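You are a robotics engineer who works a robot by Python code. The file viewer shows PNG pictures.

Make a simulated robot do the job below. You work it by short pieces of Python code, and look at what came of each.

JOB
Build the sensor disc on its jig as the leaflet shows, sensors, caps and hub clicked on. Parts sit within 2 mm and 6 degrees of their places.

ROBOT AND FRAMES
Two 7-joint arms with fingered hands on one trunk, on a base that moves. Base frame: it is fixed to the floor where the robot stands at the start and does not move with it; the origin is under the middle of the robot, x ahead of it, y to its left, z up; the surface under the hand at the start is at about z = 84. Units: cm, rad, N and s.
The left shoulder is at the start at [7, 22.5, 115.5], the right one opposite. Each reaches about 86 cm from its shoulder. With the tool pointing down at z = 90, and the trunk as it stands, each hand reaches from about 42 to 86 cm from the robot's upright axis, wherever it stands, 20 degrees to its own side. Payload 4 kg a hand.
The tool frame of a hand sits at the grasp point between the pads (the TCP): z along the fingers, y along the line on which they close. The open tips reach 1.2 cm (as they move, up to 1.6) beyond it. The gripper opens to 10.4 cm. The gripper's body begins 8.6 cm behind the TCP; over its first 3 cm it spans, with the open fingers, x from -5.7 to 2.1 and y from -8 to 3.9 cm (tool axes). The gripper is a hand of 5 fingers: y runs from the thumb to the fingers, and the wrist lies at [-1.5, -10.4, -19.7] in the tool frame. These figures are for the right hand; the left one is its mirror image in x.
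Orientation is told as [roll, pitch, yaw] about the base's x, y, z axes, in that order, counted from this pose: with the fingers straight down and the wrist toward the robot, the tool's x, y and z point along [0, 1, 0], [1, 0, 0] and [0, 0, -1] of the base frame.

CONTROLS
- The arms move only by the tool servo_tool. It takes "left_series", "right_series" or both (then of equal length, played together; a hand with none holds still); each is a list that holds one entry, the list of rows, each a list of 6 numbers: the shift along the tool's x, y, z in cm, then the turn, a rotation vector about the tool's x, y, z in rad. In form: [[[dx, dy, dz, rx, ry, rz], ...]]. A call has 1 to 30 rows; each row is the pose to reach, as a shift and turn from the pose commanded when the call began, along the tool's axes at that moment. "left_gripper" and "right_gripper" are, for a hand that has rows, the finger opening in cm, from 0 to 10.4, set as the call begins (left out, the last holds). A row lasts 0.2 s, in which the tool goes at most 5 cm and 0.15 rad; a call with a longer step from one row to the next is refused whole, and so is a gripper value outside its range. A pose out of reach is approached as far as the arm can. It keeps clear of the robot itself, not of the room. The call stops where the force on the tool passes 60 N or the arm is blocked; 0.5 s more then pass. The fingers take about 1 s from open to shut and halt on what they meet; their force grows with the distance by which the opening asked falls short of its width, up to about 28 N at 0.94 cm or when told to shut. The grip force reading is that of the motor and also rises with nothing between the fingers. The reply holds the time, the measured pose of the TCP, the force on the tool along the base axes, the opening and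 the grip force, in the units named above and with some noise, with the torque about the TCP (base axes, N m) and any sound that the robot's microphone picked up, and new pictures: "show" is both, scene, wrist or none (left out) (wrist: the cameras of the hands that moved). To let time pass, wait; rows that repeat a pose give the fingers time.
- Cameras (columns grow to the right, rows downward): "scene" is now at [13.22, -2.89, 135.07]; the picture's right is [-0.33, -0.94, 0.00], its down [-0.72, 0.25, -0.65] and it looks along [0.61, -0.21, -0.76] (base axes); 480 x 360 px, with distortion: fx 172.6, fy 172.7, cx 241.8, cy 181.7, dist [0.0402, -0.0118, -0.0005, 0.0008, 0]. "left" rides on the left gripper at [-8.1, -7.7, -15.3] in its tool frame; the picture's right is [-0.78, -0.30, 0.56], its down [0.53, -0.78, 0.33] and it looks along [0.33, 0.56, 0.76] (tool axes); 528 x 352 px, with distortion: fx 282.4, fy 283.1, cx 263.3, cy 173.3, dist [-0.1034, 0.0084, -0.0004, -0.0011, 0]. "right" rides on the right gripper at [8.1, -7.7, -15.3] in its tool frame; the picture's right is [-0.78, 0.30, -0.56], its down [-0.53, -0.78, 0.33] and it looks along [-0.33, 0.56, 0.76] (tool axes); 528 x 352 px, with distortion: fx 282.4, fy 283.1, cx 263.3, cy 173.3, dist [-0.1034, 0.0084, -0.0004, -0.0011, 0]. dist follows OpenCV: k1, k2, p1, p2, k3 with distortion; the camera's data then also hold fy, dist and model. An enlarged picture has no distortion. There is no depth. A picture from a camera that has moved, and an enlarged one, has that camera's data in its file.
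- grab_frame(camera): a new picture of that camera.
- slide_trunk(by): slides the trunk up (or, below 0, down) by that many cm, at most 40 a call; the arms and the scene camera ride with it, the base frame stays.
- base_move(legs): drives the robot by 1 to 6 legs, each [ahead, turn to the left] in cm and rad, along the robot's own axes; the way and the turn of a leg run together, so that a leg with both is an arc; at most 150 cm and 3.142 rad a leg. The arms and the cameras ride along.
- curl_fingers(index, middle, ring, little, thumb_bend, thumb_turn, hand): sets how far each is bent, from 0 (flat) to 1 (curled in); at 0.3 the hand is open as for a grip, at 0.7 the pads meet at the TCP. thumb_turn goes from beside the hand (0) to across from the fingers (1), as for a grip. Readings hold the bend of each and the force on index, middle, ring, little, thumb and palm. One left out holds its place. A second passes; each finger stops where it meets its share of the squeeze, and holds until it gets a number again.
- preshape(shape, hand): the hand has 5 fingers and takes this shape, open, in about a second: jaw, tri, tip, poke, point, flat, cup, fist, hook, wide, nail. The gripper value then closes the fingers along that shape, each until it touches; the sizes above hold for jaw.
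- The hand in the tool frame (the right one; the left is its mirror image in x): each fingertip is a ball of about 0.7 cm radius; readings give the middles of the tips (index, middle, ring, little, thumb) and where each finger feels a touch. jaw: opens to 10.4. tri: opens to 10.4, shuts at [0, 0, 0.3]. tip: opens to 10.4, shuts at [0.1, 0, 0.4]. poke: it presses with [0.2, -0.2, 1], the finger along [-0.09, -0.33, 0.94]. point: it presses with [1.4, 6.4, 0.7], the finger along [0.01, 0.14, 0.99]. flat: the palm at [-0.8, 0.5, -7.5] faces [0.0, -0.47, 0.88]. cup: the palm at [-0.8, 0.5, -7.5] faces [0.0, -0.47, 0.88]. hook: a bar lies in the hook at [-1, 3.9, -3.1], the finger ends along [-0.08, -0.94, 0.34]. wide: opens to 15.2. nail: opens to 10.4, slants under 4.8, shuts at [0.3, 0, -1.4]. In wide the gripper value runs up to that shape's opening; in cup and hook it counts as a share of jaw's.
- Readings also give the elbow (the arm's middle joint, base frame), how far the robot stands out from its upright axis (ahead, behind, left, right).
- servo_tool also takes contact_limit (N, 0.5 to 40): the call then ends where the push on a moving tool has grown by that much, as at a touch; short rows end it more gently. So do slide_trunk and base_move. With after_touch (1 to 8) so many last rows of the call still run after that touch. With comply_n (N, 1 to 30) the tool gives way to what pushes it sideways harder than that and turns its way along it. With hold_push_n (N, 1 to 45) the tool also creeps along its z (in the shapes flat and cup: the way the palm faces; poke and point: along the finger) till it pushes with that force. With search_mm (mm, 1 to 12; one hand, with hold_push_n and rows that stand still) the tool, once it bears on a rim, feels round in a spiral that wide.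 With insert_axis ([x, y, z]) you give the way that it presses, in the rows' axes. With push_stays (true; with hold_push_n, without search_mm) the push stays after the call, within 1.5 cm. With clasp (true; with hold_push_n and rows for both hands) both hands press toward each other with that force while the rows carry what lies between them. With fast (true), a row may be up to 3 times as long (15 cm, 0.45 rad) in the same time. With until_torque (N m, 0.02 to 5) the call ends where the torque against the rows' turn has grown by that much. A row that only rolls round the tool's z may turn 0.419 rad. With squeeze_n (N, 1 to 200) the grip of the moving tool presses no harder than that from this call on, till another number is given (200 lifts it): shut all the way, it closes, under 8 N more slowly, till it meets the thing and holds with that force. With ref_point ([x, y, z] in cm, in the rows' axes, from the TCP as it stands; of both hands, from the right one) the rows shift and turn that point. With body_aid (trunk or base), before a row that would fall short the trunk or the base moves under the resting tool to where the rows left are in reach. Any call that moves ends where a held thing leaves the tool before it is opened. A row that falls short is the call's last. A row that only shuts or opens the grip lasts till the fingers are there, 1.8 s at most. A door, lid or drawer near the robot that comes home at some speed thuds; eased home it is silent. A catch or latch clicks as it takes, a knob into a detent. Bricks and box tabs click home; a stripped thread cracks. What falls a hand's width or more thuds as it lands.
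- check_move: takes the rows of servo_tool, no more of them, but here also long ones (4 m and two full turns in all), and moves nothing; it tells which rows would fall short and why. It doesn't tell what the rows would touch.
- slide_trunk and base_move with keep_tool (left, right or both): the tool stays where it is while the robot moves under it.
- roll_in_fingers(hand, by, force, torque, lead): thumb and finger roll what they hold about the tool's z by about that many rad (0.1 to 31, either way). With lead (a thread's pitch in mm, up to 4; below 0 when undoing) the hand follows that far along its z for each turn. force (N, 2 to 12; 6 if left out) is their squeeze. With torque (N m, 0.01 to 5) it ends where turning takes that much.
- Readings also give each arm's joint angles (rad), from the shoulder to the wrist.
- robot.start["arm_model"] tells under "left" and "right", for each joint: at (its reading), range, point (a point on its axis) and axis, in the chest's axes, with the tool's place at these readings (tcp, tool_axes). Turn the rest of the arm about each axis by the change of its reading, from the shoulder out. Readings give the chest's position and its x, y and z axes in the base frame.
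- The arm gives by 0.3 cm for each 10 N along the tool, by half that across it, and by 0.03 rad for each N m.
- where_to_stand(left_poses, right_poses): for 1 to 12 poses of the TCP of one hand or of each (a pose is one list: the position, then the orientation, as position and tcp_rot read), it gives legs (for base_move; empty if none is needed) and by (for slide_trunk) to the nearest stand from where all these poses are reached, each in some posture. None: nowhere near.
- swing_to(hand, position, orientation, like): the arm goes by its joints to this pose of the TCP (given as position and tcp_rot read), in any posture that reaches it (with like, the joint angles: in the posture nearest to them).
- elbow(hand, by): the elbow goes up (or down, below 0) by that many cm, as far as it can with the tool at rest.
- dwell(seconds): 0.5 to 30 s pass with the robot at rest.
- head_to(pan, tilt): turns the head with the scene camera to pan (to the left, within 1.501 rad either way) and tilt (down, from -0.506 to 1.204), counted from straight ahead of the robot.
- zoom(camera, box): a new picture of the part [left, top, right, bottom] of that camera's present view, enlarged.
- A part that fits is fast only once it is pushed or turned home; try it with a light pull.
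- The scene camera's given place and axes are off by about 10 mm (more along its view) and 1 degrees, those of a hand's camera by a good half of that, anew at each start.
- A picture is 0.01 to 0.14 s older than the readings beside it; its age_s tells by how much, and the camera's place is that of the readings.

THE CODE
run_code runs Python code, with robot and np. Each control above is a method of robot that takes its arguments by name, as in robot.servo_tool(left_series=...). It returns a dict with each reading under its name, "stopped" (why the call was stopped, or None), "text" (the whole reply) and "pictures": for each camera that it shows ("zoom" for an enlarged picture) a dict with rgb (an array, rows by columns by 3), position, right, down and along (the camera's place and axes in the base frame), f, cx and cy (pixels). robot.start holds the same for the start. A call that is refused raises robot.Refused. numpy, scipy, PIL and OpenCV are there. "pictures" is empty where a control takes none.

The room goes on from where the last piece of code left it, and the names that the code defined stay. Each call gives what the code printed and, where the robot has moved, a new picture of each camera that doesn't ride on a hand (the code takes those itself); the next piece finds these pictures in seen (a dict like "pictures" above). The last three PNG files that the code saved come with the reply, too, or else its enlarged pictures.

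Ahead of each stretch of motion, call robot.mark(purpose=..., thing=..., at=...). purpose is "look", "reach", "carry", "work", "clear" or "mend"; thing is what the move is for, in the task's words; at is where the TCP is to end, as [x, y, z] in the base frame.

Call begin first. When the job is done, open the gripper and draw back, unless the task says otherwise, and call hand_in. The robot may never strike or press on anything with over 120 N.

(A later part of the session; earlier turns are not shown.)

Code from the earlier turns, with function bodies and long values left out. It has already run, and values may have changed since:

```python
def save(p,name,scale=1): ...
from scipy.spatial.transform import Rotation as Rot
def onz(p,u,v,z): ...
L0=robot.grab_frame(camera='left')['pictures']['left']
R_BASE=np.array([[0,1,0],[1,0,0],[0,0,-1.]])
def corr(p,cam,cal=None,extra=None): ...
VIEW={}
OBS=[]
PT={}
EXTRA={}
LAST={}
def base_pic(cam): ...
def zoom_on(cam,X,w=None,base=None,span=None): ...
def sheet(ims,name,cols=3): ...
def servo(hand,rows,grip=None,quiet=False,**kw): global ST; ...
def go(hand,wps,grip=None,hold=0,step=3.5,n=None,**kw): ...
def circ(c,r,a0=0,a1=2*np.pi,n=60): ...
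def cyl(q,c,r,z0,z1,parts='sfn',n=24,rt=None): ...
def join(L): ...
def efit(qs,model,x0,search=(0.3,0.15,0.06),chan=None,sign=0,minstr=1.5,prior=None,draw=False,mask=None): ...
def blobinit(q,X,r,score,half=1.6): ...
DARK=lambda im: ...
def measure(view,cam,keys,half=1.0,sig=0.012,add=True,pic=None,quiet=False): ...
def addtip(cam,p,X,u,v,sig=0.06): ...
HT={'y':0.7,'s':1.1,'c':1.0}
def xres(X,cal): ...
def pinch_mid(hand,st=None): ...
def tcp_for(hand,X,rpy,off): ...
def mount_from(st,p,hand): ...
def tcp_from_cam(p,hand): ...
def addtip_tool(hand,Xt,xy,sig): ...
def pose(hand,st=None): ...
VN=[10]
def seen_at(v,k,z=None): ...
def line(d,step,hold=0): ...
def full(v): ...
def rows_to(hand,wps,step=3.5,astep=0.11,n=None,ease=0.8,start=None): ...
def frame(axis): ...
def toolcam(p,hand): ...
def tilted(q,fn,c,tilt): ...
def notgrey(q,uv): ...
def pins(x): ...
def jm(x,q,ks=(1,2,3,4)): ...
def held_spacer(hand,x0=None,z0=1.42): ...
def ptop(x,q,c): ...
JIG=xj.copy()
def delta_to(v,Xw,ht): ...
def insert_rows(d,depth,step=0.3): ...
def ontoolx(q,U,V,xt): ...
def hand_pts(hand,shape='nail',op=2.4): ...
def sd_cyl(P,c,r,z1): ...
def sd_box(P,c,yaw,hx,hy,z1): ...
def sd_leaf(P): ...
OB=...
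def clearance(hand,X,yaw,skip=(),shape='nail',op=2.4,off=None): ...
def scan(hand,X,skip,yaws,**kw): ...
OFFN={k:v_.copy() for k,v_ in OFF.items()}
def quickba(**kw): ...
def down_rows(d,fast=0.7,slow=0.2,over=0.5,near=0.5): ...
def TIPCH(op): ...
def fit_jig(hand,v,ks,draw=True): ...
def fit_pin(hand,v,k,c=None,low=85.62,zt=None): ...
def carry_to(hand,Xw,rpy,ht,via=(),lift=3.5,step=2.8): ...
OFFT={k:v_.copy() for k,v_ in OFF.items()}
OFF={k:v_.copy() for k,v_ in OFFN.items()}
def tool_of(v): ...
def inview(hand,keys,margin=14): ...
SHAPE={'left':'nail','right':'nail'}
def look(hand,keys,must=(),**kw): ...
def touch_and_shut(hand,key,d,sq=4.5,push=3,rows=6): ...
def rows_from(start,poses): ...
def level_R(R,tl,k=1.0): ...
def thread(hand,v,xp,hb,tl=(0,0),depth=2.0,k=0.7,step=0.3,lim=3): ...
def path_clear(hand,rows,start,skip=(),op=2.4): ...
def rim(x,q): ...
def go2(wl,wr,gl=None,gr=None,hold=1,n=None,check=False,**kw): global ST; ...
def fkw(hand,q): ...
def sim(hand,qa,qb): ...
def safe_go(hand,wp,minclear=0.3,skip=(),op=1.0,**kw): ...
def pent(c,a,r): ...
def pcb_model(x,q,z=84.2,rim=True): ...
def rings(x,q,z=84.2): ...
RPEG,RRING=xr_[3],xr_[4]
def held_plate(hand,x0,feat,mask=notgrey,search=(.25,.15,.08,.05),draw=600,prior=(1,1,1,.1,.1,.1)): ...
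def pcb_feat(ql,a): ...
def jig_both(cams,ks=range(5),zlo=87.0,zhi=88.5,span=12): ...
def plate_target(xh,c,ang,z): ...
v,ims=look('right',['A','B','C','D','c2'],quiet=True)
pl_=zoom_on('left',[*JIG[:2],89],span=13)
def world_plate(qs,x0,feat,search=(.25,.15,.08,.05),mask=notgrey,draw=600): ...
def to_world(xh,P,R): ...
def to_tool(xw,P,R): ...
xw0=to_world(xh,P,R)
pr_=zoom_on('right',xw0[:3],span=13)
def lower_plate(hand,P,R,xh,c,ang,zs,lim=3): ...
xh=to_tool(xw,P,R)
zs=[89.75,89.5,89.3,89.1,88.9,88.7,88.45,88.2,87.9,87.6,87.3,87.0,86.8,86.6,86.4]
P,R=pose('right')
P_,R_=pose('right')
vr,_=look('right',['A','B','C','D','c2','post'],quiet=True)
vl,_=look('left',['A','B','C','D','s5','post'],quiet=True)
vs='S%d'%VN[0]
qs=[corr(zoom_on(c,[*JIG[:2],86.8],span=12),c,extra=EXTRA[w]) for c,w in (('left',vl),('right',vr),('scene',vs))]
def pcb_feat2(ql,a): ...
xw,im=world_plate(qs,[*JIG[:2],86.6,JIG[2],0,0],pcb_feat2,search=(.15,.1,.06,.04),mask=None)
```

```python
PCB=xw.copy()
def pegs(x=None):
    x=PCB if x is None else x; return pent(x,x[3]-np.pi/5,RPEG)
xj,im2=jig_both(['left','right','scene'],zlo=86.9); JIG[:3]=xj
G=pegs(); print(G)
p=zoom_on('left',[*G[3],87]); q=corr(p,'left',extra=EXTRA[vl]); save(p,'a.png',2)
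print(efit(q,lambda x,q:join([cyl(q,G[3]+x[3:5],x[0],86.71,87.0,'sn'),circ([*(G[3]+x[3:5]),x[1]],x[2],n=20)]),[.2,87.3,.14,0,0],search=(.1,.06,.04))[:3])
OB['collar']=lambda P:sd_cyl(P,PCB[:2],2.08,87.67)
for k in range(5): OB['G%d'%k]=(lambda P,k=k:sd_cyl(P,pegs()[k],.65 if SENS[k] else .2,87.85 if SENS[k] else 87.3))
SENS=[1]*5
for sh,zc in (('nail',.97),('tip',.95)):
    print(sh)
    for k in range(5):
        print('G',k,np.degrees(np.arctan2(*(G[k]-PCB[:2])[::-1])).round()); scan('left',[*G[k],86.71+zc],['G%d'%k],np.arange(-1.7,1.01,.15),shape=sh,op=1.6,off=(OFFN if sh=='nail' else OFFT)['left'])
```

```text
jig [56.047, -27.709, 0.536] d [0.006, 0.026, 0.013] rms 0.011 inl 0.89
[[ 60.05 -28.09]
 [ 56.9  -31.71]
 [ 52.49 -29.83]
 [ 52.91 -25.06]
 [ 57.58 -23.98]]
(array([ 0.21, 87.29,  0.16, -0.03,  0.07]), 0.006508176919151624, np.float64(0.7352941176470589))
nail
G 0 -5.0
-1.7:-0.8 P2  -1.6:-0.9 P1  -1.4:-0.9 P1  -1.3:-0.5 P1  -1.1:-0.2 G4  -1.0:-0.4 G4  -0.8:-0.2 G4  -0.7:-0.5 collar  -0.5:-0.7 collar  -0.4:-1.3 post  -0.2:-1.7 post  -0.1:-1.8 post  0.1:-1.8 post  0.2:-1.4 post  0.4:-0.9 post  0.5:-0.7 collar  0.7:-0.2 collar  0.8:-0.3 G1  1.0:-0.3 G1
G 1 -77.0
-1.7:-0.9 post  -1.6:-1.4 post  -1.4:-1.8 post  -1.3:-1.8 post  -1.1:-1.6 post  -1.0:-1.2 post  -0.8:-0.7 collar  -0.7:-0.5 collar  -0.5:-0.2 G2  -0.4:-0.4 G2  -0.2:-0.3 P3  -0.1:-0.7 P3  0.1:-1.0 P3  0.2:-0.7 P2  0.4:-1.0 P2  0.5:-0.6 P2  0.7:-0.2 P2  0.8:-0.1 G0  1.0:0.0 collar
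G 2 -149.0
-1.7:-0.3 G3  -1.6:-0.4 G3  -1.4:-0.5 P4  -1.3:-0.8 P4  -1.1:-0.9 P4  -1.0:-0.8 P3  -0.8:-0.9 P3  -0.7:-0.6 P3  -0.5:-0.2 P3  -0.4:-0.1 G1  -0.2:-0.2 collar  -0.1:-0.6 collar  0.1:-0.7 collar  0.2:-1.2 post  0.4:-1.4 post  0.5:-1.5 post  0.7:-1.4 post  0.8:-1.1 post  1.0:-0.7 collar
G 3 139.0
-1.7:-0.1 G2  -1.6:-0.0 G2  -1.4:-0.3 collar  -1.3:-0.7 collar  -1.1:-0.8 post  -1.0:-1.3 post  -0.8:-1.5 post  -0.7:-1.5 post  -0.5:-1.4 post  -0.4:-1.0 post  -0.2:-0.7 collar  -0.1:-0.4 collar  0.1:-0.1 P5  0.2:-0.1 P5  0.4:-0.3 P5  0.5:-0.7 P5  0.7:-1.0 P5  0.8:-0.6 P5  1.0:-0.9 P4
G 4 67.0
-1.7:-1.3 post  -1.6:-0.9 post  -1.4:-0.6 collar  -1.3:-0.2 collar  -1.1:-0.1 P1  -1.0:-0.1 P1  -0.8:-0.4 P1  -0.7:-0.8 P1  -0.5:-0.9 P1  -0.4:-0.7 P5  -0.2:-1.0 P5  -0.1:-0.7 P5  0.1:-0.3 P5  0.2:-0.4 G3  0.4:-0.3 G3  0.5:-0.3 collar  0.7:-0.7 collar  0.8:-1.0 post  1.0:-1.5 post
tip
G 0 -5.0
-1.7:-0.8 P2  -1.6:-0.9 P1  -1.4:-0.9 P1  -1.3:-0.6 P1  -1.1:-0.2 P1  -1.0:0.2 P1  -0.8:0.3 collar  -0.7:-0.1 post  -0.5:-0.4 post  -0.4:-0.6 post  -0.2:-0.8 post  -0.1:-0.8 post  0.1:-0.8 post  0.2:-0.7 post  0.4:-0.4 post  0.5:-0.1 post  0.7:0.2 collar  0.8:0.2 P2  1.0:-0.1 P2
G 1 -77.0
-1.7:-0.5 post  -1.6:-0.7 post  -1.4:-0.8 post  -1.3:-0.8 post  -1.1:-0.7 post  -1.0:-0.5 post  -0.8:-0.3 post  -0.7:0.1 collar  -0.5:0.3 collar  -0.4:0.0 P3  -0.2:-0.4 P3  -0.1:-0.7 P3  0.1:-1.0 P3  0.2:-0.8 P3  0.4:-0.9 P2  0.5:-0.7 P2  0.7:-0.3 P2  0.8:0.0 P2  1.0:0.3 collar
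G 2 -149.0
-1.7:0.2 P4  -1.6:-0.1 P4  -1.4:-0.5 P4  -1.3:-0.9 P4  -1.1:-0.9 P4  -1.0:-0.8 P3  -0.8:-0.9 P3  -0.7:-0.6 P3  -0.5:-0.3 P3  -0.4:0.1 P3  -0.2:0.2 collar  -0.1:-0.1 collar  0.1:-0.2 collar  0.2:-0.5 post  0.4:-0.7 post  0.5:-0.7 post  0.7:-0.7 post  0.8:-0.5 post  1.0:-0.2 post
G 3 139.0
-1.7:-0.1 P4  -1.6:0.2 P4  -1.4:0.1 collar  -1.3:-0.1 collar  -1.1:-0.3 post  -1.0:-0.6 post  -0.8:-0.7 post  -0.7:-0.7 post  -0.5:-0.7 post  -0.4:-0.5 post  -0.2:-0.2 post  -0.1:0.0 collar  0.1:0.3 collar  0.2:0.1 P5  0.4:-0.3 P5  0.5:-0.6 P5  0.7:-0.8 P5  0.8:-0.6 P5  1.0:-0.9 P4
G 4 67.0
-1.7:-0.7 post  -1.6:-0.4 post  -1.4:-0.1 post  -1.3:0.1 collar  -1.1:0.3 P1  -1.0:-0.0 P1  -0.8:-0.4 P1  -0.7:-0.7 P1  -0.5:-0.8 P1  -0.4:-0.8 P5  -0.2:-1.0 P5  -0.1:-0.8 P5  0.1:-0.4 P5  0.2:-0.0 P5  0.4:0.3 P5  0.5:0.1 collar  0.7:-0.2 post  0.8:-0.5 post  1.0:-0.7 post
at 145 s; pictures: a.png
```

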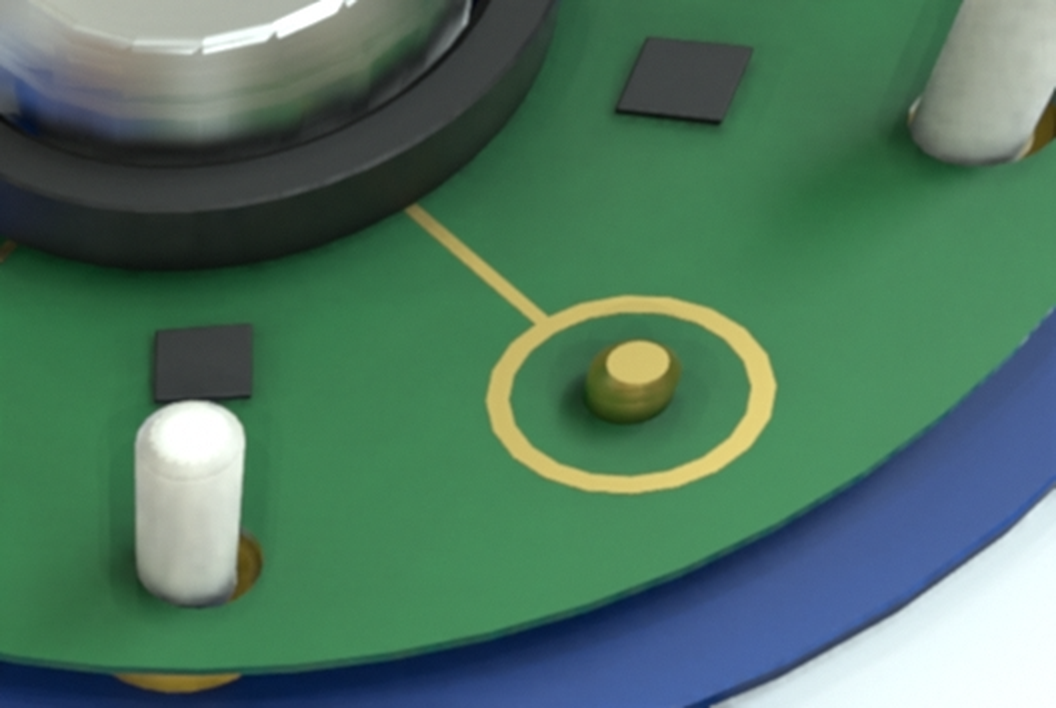

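```python
SENS=[0]*5
q=corr(L0,'left',extra=EXTRA['L0']); PT['c1']=onz(q,654/2,322/2,85.0); print(PT['c1'])
OB['c1']=lambda P:sd_cyl(P,PT['c1'],.65,85.0)
for k in ('s5','s4','s1','s2','s3'):
    print(k,PT[k]); scan('left',[*PT[k][:2],85.0],[k],np.arange(-1.6,.81,.2),shape='tip',op=2.4,off=OFFT['left'])
robot.mark(purpose='reach',thing='sensor 1',at=[64.9,-11.6,85.4])
ST=robot.preshape(shape='tip',hand='left'); SHAPE['left']='tip'; OFF['left']=np.array([-0.03,-0.08,0.35])
rpy=[0,0,-0.8]; h=tcp_for('left',[*PT['s5'][:2],85.0+2.3],rpy,OFF['left'])
r=go('left',[(h,rpy)],grip=2.4,step=1.3,hold=1); print(r['left_fingertips'])
v,ims=look('left',['A','s4'],must=['s5']); quickba()
d=delta_to(v,[*PT['s5'][:2],85.0],OFF['left']); print(d); save(zoom_on('left',PT['s5']+[0,0,1],span=6),'a.png',2)
```

```text
[69.54  9.96 85.  ]
s5 [ 64.8  -11.63  85.08]
-1.6:4.7 plate  -1.4:4.5 leaflet  -1.2:4.4 leaflet  -1.0:4.3 hub  -0.8:3.7 hub  -0.6:3.3 hub  -0.4:3.0 hub  -0.2:3.0 hub  -0.0:3.1 hub  0.2:3.4 hub  0.4:3.9 hub  0.6:4.5 hub  0.8:5.1 plate
s4 [68.13  2.22 85.09]
-1.6:1.6 tray  -1.4:1.6 tray  -1.2:1.3 tray  -1.0:1.1 tray  -0.8:0.7 tray  -0.6:0.4 tray  -0.4:0.2 tray  -0.2:0.1 tray  -0.0:0.1 tray  0.2:0.2 tray  0.4:0.5 tray  0.6:0.9 tray  0.8:1.3 tray
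s1 [74.96 16.33 85.12]
-1.6:-0.5 tray  -1.4:-0.4 tray  -1.2:-0.2 tray  -1.0:0.2 tray  -0.8:0.6 tray  -0.6:1.2 tray  -0.4:1.8 tray  -0.2:2.4 tray  -0.0:3.0 tray  0.2:2.7 tray  0.4:2.3 tray  0.6:1.9 tray  0.8:1.3 tray
s2 [63.56 17.07 85.12]
-1.6:3.3 ring  -1.4:3.4 s3  -1.2:3.0 s3  -1.0:2.6 s3  -0.8:2.1 s3  -0.6:1.6 s3  -0.4:1.2 s3  -0.2:0.9 s3  -0.0:0.9 s3  0.2:1.0 s3  0.4:1.4 s3  0.6:1.8 s3  0.8:1.9 ring
s3 [58.69 17.59 85.12]
-1.6:0.7 ring  -1.4:1.0 ring  -1.2:1.5 ring  -1.0:2.0 ring  -0.8:2.0 s2  -0.6:1.6 s2  -0.4:1.2 s2  -0.2:1.0 s2  -0.0:1.0 s2  0.2:1.2 s2  0.4:1.5 s2  0.6:1.0 ring  0.8:0.5 ring
t 148.4 left [64.93, -11.69, 87.76] [-0.006, 0.002, -0.793] F [0.5, 0.2, -0.1] T [-0.01, 0.02, 0.0] open 2.34 grip 0.0 ff [0.0, 0.1, 0.0, 0.0, 0.0, 0.0] stopped None
    left joints allow a turn about the tool's z of: [2.793, -2.967]
[[-0.2, 1.7, 0.42], [0.81, -0.33, -4.74], [2.5, -0.71, -5.59], [3.6, -0.78, -6.34], [0.06, -1.82, 0.31]]
L45 s5 [ 64.86 -11.56   0.15] d [0.06 0.08] rms 0.001 inl 1.00
L45 A [ 64.46 -20.93   0.46] d [0.05 0.06] rms 0.010 inl 1.00
[-0.06  0.01  2.39]
at 148 s; pictures: scene, a.png
```

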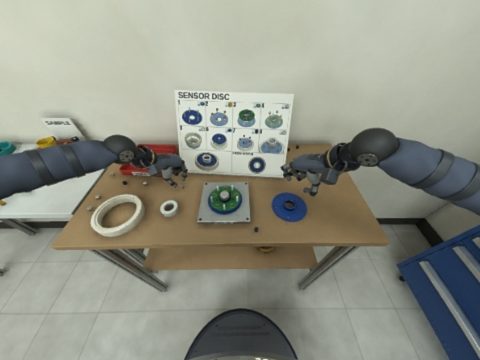

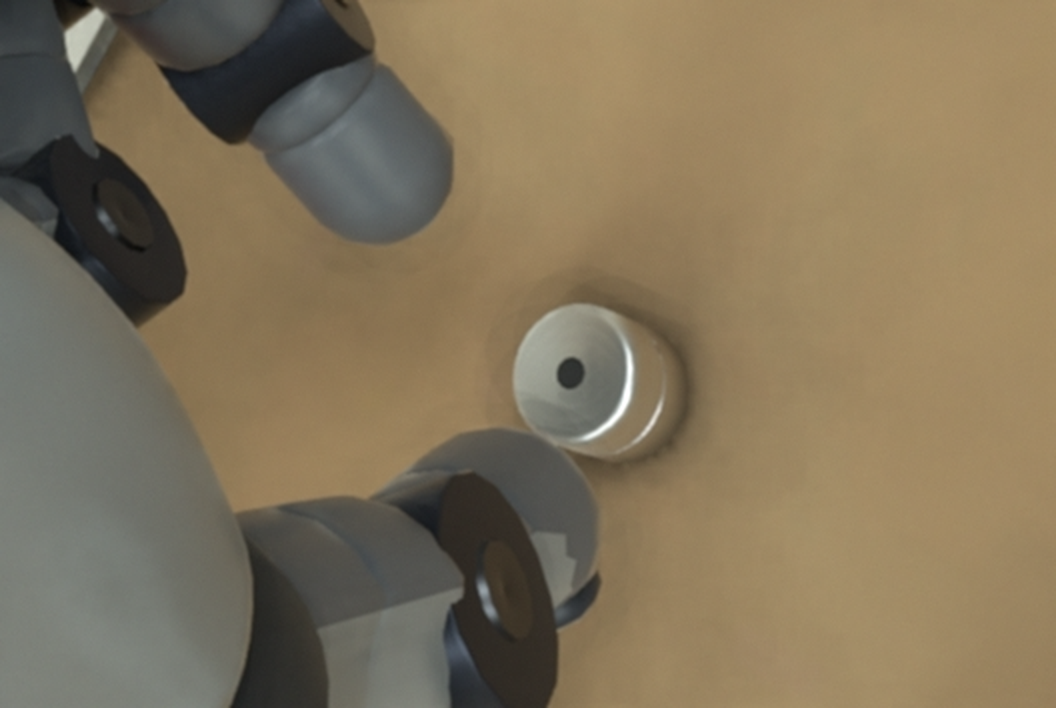

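```python
ZTOUCH={'nail':-0.72,'tip':1.29}
def touch_and_shut(hand,key,d,sq=4.5,push=3,rows=6,up=0.0):
    r=servo(hand,down_rows(d),contact_limit=2,quiet=True); zt_=ZTOUCH[SHAPE[hand]]
    v,ims=look(hand,[],must=[key],quiet=True); P_,R_=pose(hand)
    ob=[o for o in OBS if o[0]==v and o[1]==key]
    assert ob,'part not seen'
    q=corr(VIEW[v][1],hand); dr=ob[0][2]*q['right']+ob[0][3]*q['down']+q['along']; zt=P_[2]-zt_+HT[key[0]]
    X=q['position']+dr*(zt-q['position'][2])/dr[2]; e=R_.T@(X-P_)-OFF[hand]; print('TCP',P_,'off-centre',e[:2],'touch',r.get(hand+'_touch'),r['stopped'] is not None)
    assert abs(P_[2]-84-zt_)<0.35 and np.abs(e[:2]).max()<0.4,'not as expected'
    if push: return servo(hand,[[e[0],e[1],0,0,0,0]]*rows,grip=0,squeeze_n=sq,hold_push_n=push)
    return servo(hand,[[e[0],e[1],-up,0,0,0]]*rows,grip=0,squeeze_n=sq)
r=touch_and_shut('left','s5',d,sq=6,push=1.5); print(r['left_fingertips'])
P_,R_=pose('left'); print(P_); save(zoom_on('left',PT['s5']),'a.png',2)
```

```text
TCP [ 64.8  -11.85  85.4 ] off-centre [ 0.11 -0.07] touch [[-0.31, 2.12, 1.21], None, None, None, None] True
t 152.4 left [64.85, -11.56, 85.19] [-0.006, 0.002, -0.793] F [0.4, -0.1, 0.6] T [0.02, -0.02, 0.03] open 1.05 grip 5.5 ff [5.3, 0.1, 0.1, 0.1, 5.3, 0.0] stopped None
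    left_mean force: [0.11, -0.14, 0.48] | left_touch: [[-0.14, 0.62, 0.41], -, -, -, [0.04, -0.64, 0.33]] | right_mean force: [0.1, -0.01, -0.1] | left joints allow a turn about the tool's z of: [2.793, -2.967]
[[0.01, 1.01, 0.41], [0.79, -0.3, -5.36], [2.43, -0.74, -6.11], [3.56, -0.66, -6.73], [0.05, -1.27, 0.28]]
[ 64.94 -11.57  85.26]
at 152 s; pictures: scene, a.png
```

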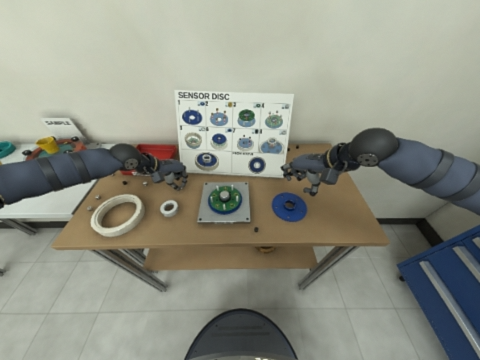

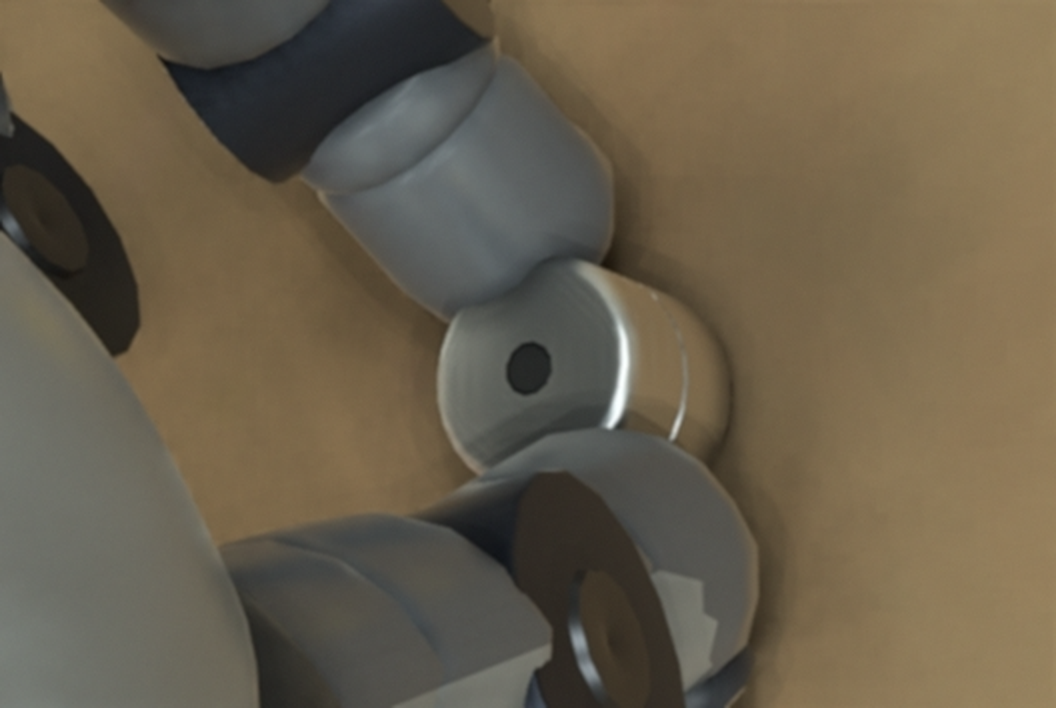

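```python
def fingermask(hand):
    def m(q,uv):
        # drop edge points that the two fingers hide (q in the upright tool frame)
        t=np.array(ST[hand+'_fingertips']); ok=np.ones(len(uv),bool)
        d=np.stack([(uv[:,0]-q['cx'])/q['f'],(uv[:,1]-q['cy'])/q['f'],np.ones(len(uv))],1)@np.stack([q['right'],q['down'],q['along']]); d/=np.linalg.norm(d,axis=1)[:,None]
        back=np.array([0,-1.2,-1.35]) if SHAPE[hand]=='tip' else np.array([0,-2.1,-.15]); mid=(t[0]+t[4])/2; mid=0.5*mid+0.5*(OFF[hand]+[0,-.08,0]); hw=ST[hand+'_opening']/2+.68
        for c,r in [(mid+[0,hw,0],.72),(mid-[0,hw,0],.8),(mid-[0,hw,0]+back*.5,.8),(mid-[0,hw,0]+back,.9)]:
            ok&=np.linalg.norm(np.cross(R_BASE@c-q['position'],d),axis=1)>r
        return ok
    return m
P_,R_=pose('left'); p=zoom_on('left',PT['s5']); q=toolcam(p,'left')
X=blobinit(q,np.array([-.1,0,-0.15]),.14,DARK,0.5); print(X)
def sm(x,q): z1=-1.25+x[3]; return join([cyl(q,x[:2],x[2],-1.25,z1-.04,'sfn'),circ([x[0],x[1],z1],x[4],n=24)])
x,rms,inl,im=efit(q,sm,[X[0],X[1],.64,1.12,.145],search=(.1,.06,.04),mask=fingermask('left'),draw=500,minstr=1.0); print(x.round(3).tolist(),rms,inl)
sheet(im,'a.png',1)
```

```text
[-0.15 -0.12 -0.15]
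[-0.173, -0.144, 0.639, 1.142, 0.145] 0.0048908606524555665 0.5729166666666666
at 152 s; pictures: a.png
```

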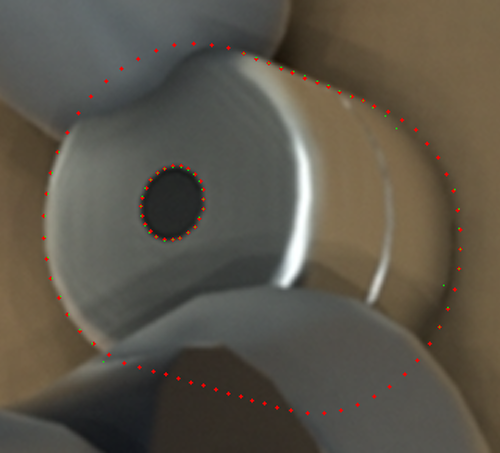

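```python
def held_sensor(hand,z0=-0.11,draw=400):
    P,R=pose(hand); p=zoom_on(hand,P+R@(OFF[hand]+[0,0,.3])); q=toolcam(p,hand)
    X=blobinit(q,np.array([-.12,0,z0]),.14,DARK,0.42)
    def model(x,q): return tilted(q,lambda ql:join([cyl(ql,[0,0],x[2],-1.14,-.04,'sfn'),circ([0,0,0],.145,n=16)]),np.array([x[0],x[1],z0]),x[3:5])
    x,rms,inl,im=efit(q,model,[X[0],X[1],.639,0,0],search=(.12,.08,.05,.04),prior=[1,1,.005,.2,.2],mask=fingermask(hand),draw=draw,minstr=1.0)
    print('held',x.round(3).tolist(),'rms %.3f inl %.2f'%(rms,inl))
    c=np.array([x[0],x[1],z0])+Rot.from_rotvec([x[3],x[4],0]).apply([0,0,-1.14])
    return R_BASE@c,x[3:5],im
ZPCB=86.71
def fit_peg(hand,v,k):
    c=pegs()[k]; p=zoom_on(hand,[*c,ZPCB]); q=corr(p,hand,extra=EXTRA.get(v))
    x,rms,inl,im=efit(q,lambda x,q:circ([*x,ZPCB],RRING,n=60),c,search=(.25,.12,.06,.04),prior=[.3,.3],chan=(1,0,-.5),sign=-1,draw=400,mask=notgrey)
    print('peg',x,'d',x-c,'rms %.3f inl %.2f'%(rms,inl)); return x,im
def carry_sensor(key,k,yaw,hb,via=()):
    OB.pop(key,None); robot.mark(purpose='carry',thing='sensor',at=[*pegs()[k].round(1),88.0])
    P_,R_=pose('left'); rpy=[0,0,yaw]; tgt=tcp_for('left',[*pegs()[k],89.0],rpy,hb)
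    dirn=(tgt-P_)*[1,1,0]; dirn/=np.linalg.norm(dirn)
    r=safe_go('left',[(P_+[0,0,4.2],R_)]+list(via)+[(tgt-dirn*2.5+[0,0,1.7],rpy),(tgt,rpy)],op=1.0,step=2.8,hold=1)
    assert r['stopped'] is None
    hb,tl,im1=held_sensor('left'); print(hb)
    v,ims=look('left',['A','B','C','D','post','c2'],quiet=True); quickba()
    xp,im2=fit_peg('left',v,k); sheet(im1+im2,'a.png',2); save(LAST['left'],'b.png',2)
    print(delta_to(v,[*xp,87.3],hb)); return v,xp,hb,tl
hb,tl,im1=held_sensor('left')
v,xp,hb,tl=carry_sensor('s5',0,-0.88,hb)
```

```text
held [-0.172, -0.142, 0.639, -0.009, 0.004] rms 0.005 inl 0.56
11 rows; least clearance (1.08, 'P1', 10)
t 155.0 left [60.15, -28.18, 89.98] [0.005, -0.002, -0.88] F [0.5, -0.6, -0.4] T [0.01, 0.01, -0.01] open 1.05 grip 5.2 ff [5.0, 0.0, 0.0, 0.0, 5.0, 0.0] stopped None
    left_touch: [[-0.1, 0.49, 0.37], -, -, -, [0.05, -0.66, 0.29]] | left joints allow a turn about the tool's z of: [2.967, -2.793]
held [-0.177, -0.145, 0.595, -0.031, -0.031] rms 0.007 inl 0.58
[-0.18 -0.14  1.25]
L47 post [ 55.74 -27.58   1.41] d [-0.23  0.11] rms 0.015 inl 0.50
peg [ 60.08 -28.1 ] d [ 0.03 -0.01] rms 0.007 inl 0.68
[0.15 0.1  1.54]
at 155 s; pictures: scene, a.png, b.png
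```

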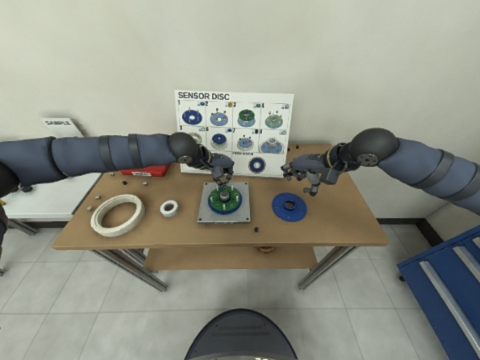

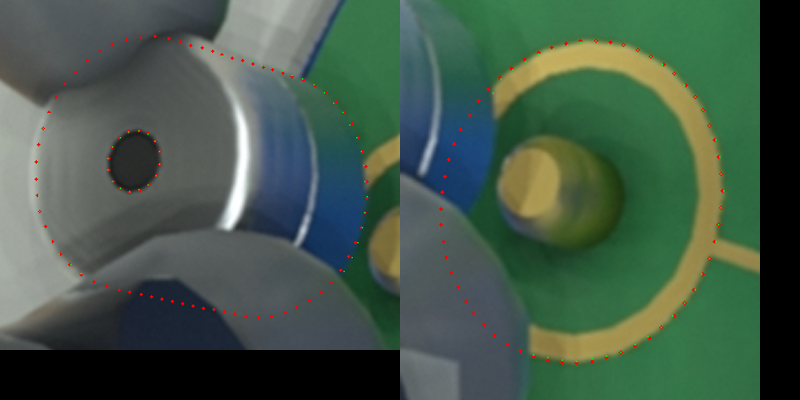

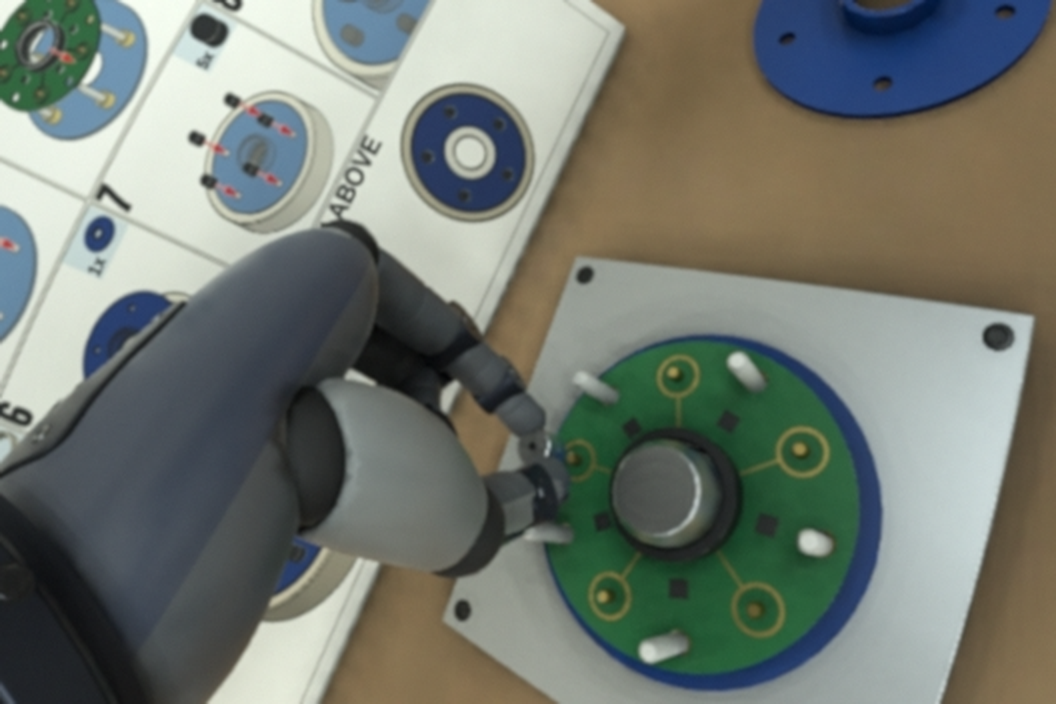

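```python
hb=np.array([-0.145,-0.177,1.25])
def seat(hand,v,xp,hb,ztop,zseat,tl=(0,0),lim=4,k=0.7,over=0.2):
    P,R=tool_of(v); Rg=level_R(R,tl,k); X0=P+R@hb
    at=lambda z:(np.array([xp[0],xp[1],z])-Rg@hb,Rg)
    z1=min(X0[2]-0.2,ztop+1.0); poses=[at(z1)]
    z=z1
    while z>zseat-over: z-=0.35 if z>ztop+0.45 else 0.15; poses.append(at(z))
    r=servo(hand,rows_from((P,R),poses),contact_limit=lim)
    P_,R_=pose(hand); X=P_+R_@hb; print('bottom at',X,'over the seat by %.2f'%(X[2]-zseat),'(reading %.2f)'%(r[hand+'_position'][2]+(R_@hb)[2]-zseat))
    return r
r=seat('left',v,xp,hb,87.3,ZPCB)
save(zoom_on('left',[*xp,87.3]),'a.png',2)
base_pic('right'); save(zoom_on('right',[*xp,87.3]),'b.png',2); base_pic('scene'); save(zoom_on('scene',[*xp,87.3]),'c.png',2)
```

```text
t 157.6 left [60.38, -28.25, 87.92] [0.0, 0.002, -0.879] F [0.0, 1.4, 3.7] T [-0.01, -0.02, 0.03] open 1.05 grip 6.3 ff [6.7, 0.0, 0.0, 0.0, 6.6, 0.1] stopped None
    left_touch: [[-0.15, 0.64, 0.67], -, -, -, [-0.11, -0.73, 0.38]] | left joints allow a turn about the tool's z of: [2.967, -2.793] | heard: snap
bottom at [ 60.17 -28.15  86.89] over the seat by 0.18 (reading -0.04)
at 158 s; pictures: scene, a.png, b.png, c.png
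```

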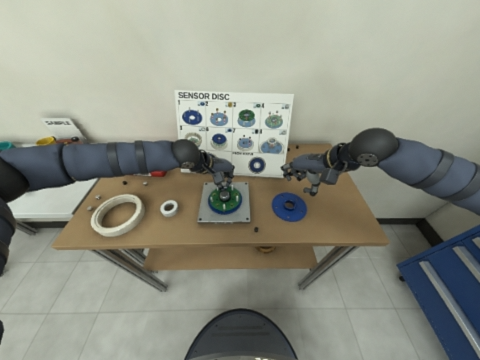

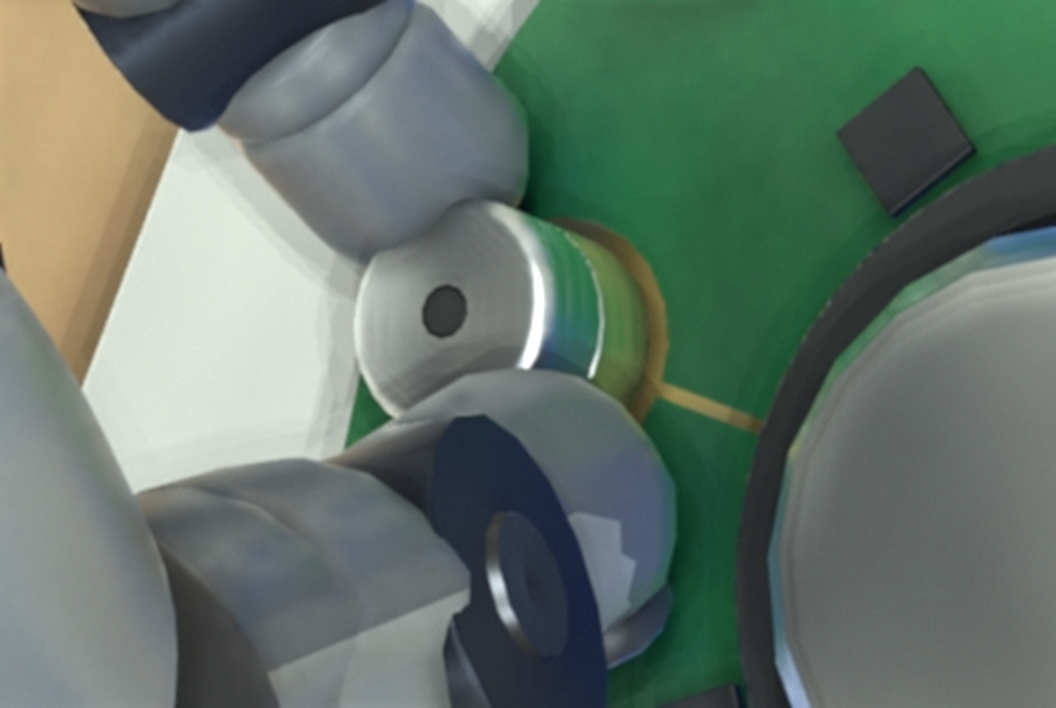

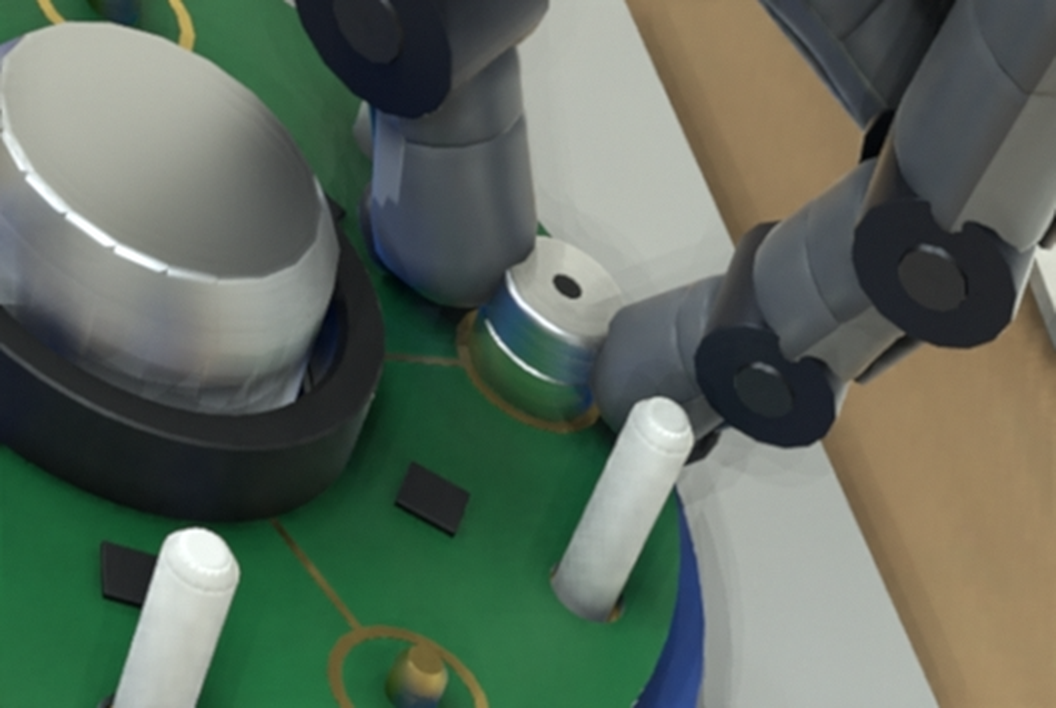

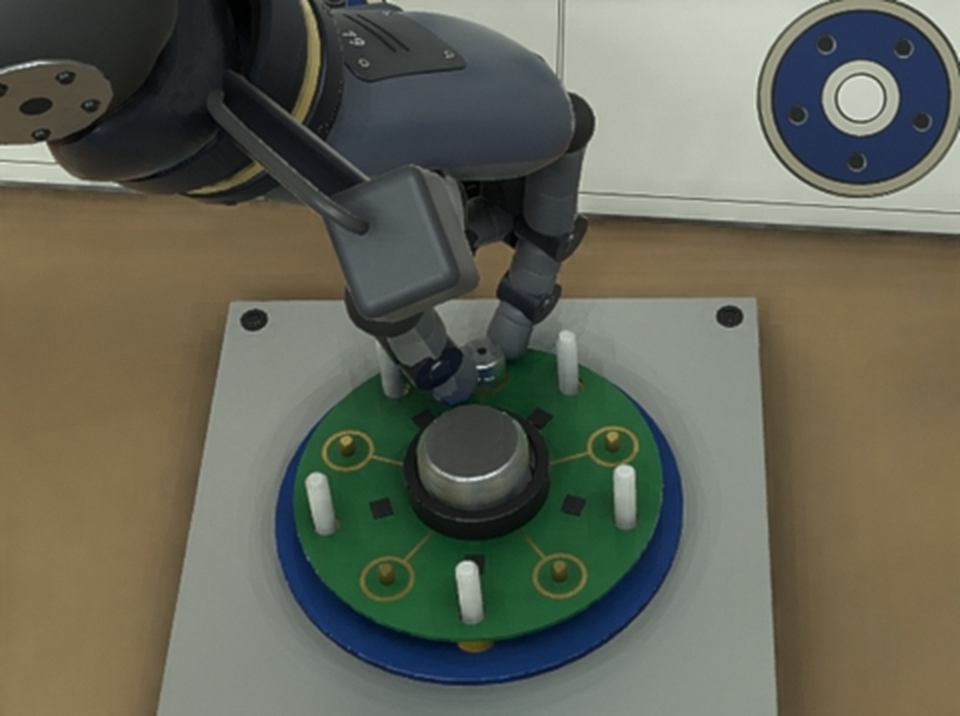

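```python
robot.mark(purpose='work',thing='sensor 1, light pull',at=[60.3,-28.2,88.3])
pa=zoom_on('right',[*xp,87.3],span=9)
r=servo('left',line([0,0,-0.42],0.15,hold=1),contact_limit=2.5)
base_pic('right'); pb=zoom_on('right',[*xp,87.3],span=9)
sheet([pa['rgb'],pb['rgb']],'a.png',2); save(zoom_on('right',[*xp,87.3]),'b.png',2)
```

```text
t 158.6 left [60.3, -28.27, 88.06] [0.0, 0.007, -0.878] F [0.2, 0.5, -0.2] T [-0.05, -0.02, 0.03] open 1.01 grip 6.0 ff [5.3, 0.0, 0.0, 0.1, 5.4, 0.0] stopped None
    left_touch: [[-0.11, 0.49, 0.39], -, -, -, [0.05, -0.71, 0.28]] | left joints allow a turn about the tool's z of: [2.967, -2.793]
at 159 s; pictures: scene, a.png, b.png
```

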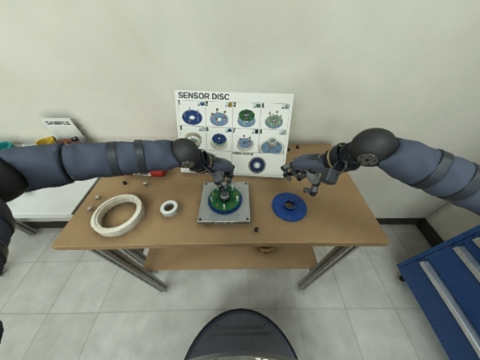

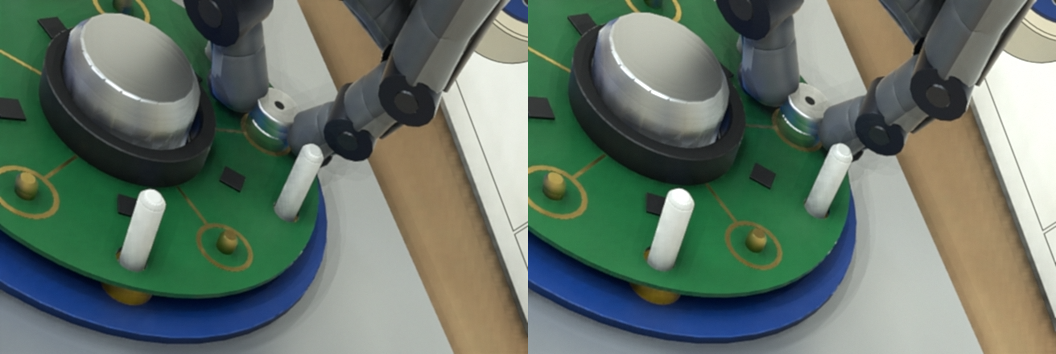

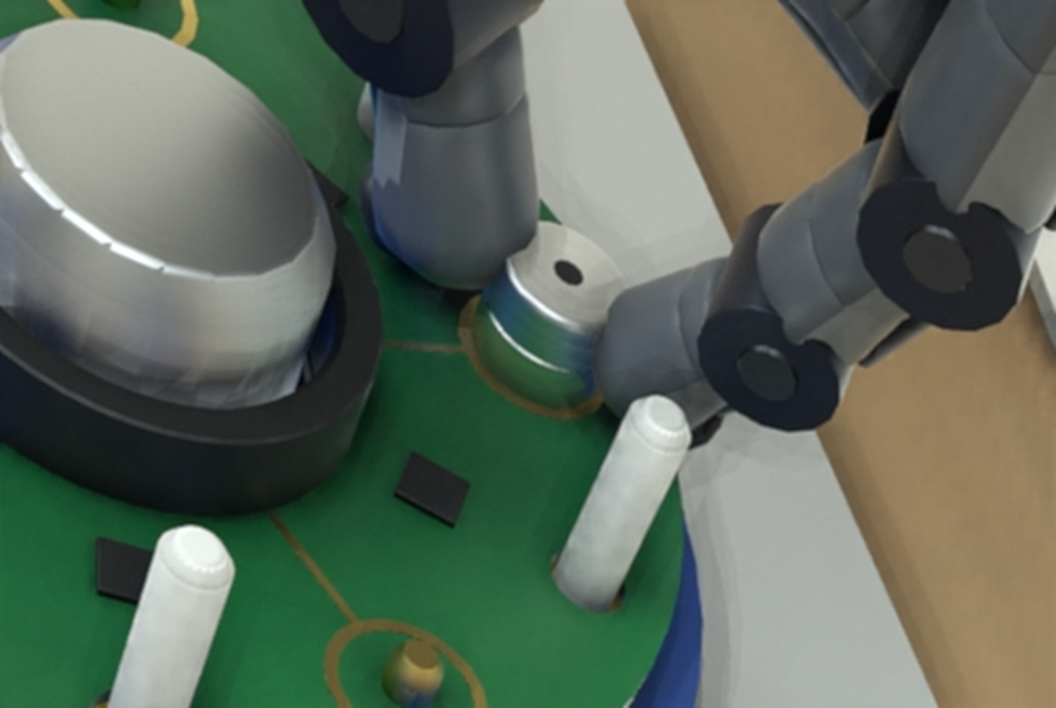

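```python
SENS[0]=1
def let_go(hand,op=1.75,rise=3.4,what='sensor'):
    P_,R_=pose(hand); robot.mark(purpose='clear',thing=what,at=list((P_+[0,0,rise]).round(1)))
    up=R_.T@np.array([0,0,1.])
    return servo(hand,[[0]*6]*2+[list(up*rise*f)+[0,0,0] for f in (0.12,0.35,0.68,1.0)],grip=op,quiet=True)
def reach(hand,key,yaw,via=(),what='sensor',others=('A','B','s1','s2','s3','s4','c1'),op=2.4,hov=2.3,step=3.5):
    rpy=[0,0,yaw]; zc=84+ZTOUCH[SHAPE[hand]]-OFF[hand][2]; h=tcp_for(hand,[*PT[key][:2],zc+hov],rpy,OFF[hand])
    robot.mark(purpose='reach',thing=what,at=list((h-[0,0,hov]).round(1)))
    P_,R_=pose(hand); dirn=(h-(np.array(via[-1][0]) if via else P_))*[1,1,0]; dirn/=np.linalg.norm(dirn)
    r=safe_go(hand,list(via)+[(h-dirn*2+[0,0,3.0],rpy),(h,rpy)],op=op,grip=op,step=step,hold=1)
    v,ims=look(hand,[k for k in others if k in OB or k in 'ABCD'],must=[key],quiet=True); quickba()
    d=delta_to(v,[*PT[key][:2],zc],OFF[hand]); print(key,d,'seen off by',seen_at(v,key)-PT[key]); save(LAST[hand],'c.png',1); return d
let_go('left')
d=reach('left','s4',-1.3,via=[([63,-14,92],[0,0,-1.08])])
base_pic('scene'); save(zoom_on('scene',[*JIG[:2],87]),'b.png',2)
```

```text
13 rows; least clearance (1.73, 's4', 13)
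t 163.9 left [67.99, 1.88, 87.35] [-0.008, -0.005, -1.298] F [0.1, 0.0, 0.5] T [0.04, -0.01, 0.0] open 2.46 grip 0.1 ff [0.1, 0.0, 0.0, 0.1, 0.0, 0.0] stopped None
    left joints allow a turn about the tool's z of: [1.047, -4.189]
s4 [ 0.21 -0.06  2.1 ] seen off by [-0.02 -0.03  0.  ]
at 164 s; pictures: scene, c.png, b.png
```

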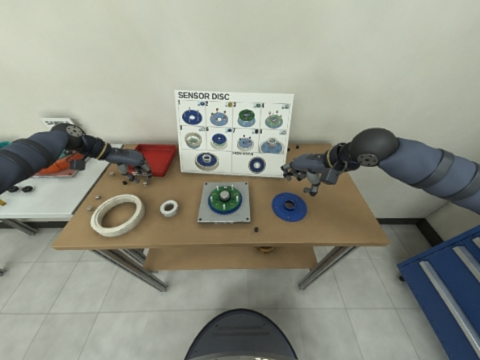

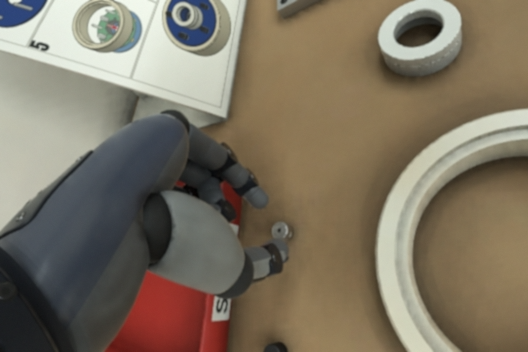

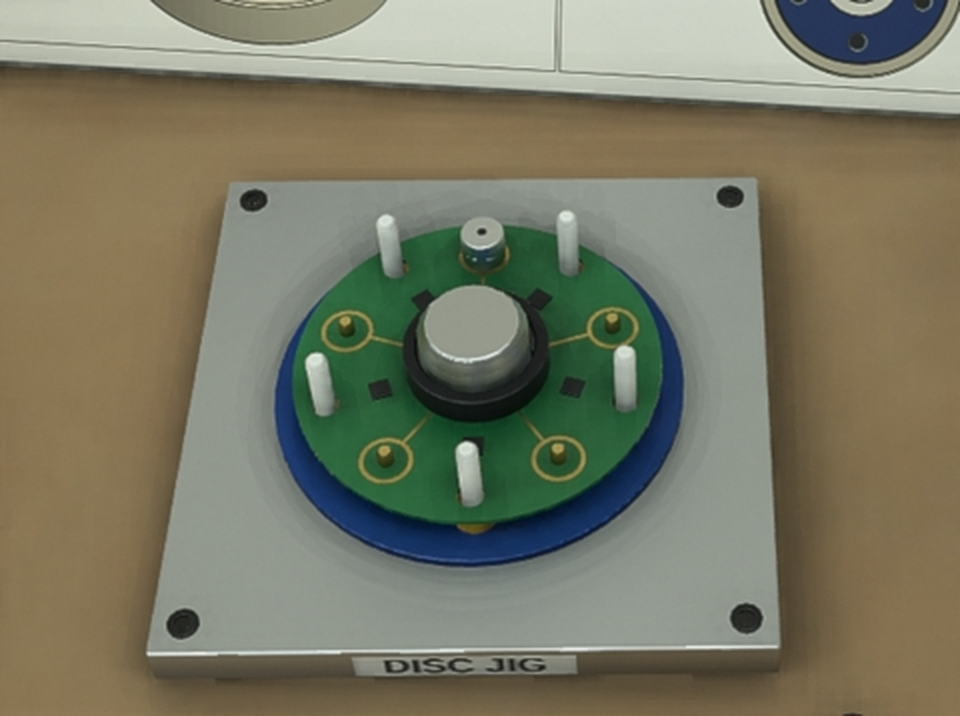

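```python
def held_sensor(hand,z0=-0.11,draw=400):
    P,R=pose(hand); p=zoom_on(hand,P+R@(OFF[hand]+[0,0,.3])); q=toolcam(p,hand)
    X=blobinit(q,np.array([-.12,0,z0]),.14,DARK,0.42)
    c,rms0,inl0,_=efit(q,lambda x,q:circ([x[0],x[1],z0],x[2],n=24),[X[0],X[1],.145],search=(.06,.04,.03))
    def model(x,q): return tilted(q,lambda ql:cyl(ql,[0,0],.639,-1.14,-.04,'sn'),np.array([c[0],c[1],z0]),x)
    x,rms,inl,im=efit(q,model,[0,0],search=(.07,.05,.04),prior=[.1,.1],mask=fingermask(hand),draw=draw,minstr=1.0)
    print('held dot',c.round(3).tolist(),'inl %.2f'%inl0,'tilt',x.round(3).tolist(),'rms %.3f inl %.2f'%(rms,inl))
    if np.linalg.norm(x)<0.06: x=x*0.5
    b=np.array([c[0],c[1],z0])+Rot.from_rotvec([x[0],x[1],0]).apply([0,0,-1.14])
    return R_BASE@b,x,im
r=touch_and_shut('left','s4',d,sq=6,push=1.5)
assert 0.8<r['left_opening']<1.3
hb,tl,im1=held_sensor('left'); print(hb)
v,xp,hb,tl=carry_sensor('s4',4,-1.17,hb)
```

```text
TCP [68.31  2.01 85.24] off-centre [-0.06 -0.03] touch None True
t 168.3 left [68.15, 2.18, 85.23] [-0.008, -0.006, -1.297] F [-0.3, 0.2, 1.5] T [-0.02, 0.03, 0.03] open 0.77 grip 6.0 ff [5.9, 0.0, 0.0, 0.1, 6.6, 0.1] stopped None
    left_mean force: [0.12, -0.18, 1.73] | left_touch: [[-0.1, 0.62, 0.5], -, -, -, [-0.12, -0.81, 0.38]] | right_mean force: [-0.03, 0.26, -0.06] | left joints allow a turn about the tool's z of: [0.873, -4.014]
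Traceback (most recent call last):
  File "code80", line 13, in <module>
    assert 0.8<r['left_opening']<1.3
           ^^^^^^^^^^^^^^^^^^^^^^^^^
AssertionError
at 168 s; pictures: scene, 603_zoom.png
```

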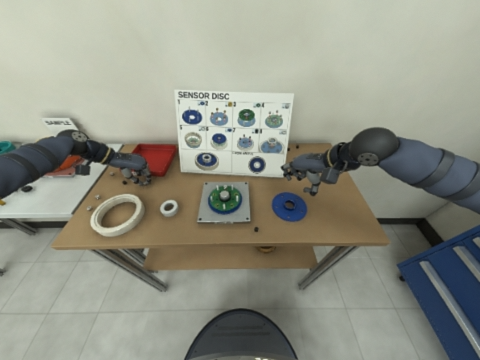

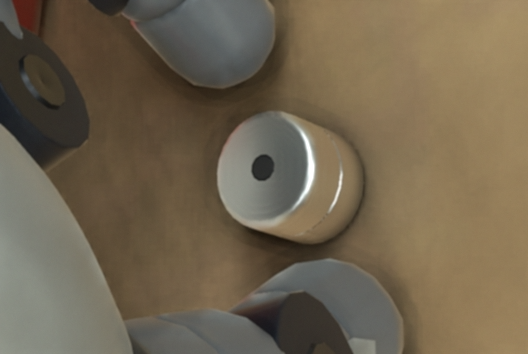

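```python
hb,tl,im1=held_sensor('left',draw=600); print(hb,ST['left_fingertips']); sheet(im1,'a.png',1); save(zoom_on('left',PT['s4']),'b.png',2)
```

```text
held dot [-0.148, -0.109, 0.145] inl 1.00 tilt [-0.001, 0.011] rms 0.006 inl 0.33
[-0.11 -0.15  1.25] [[-0.24, 0.98, 0.39], [0.8, -0.3, -5.73], [2.55, -0.61, -6.43], [3.63, -0.55, -6.92], [0.01, -1.22, 0.29]]
at 168 s; pictures: a.png, b.png
```

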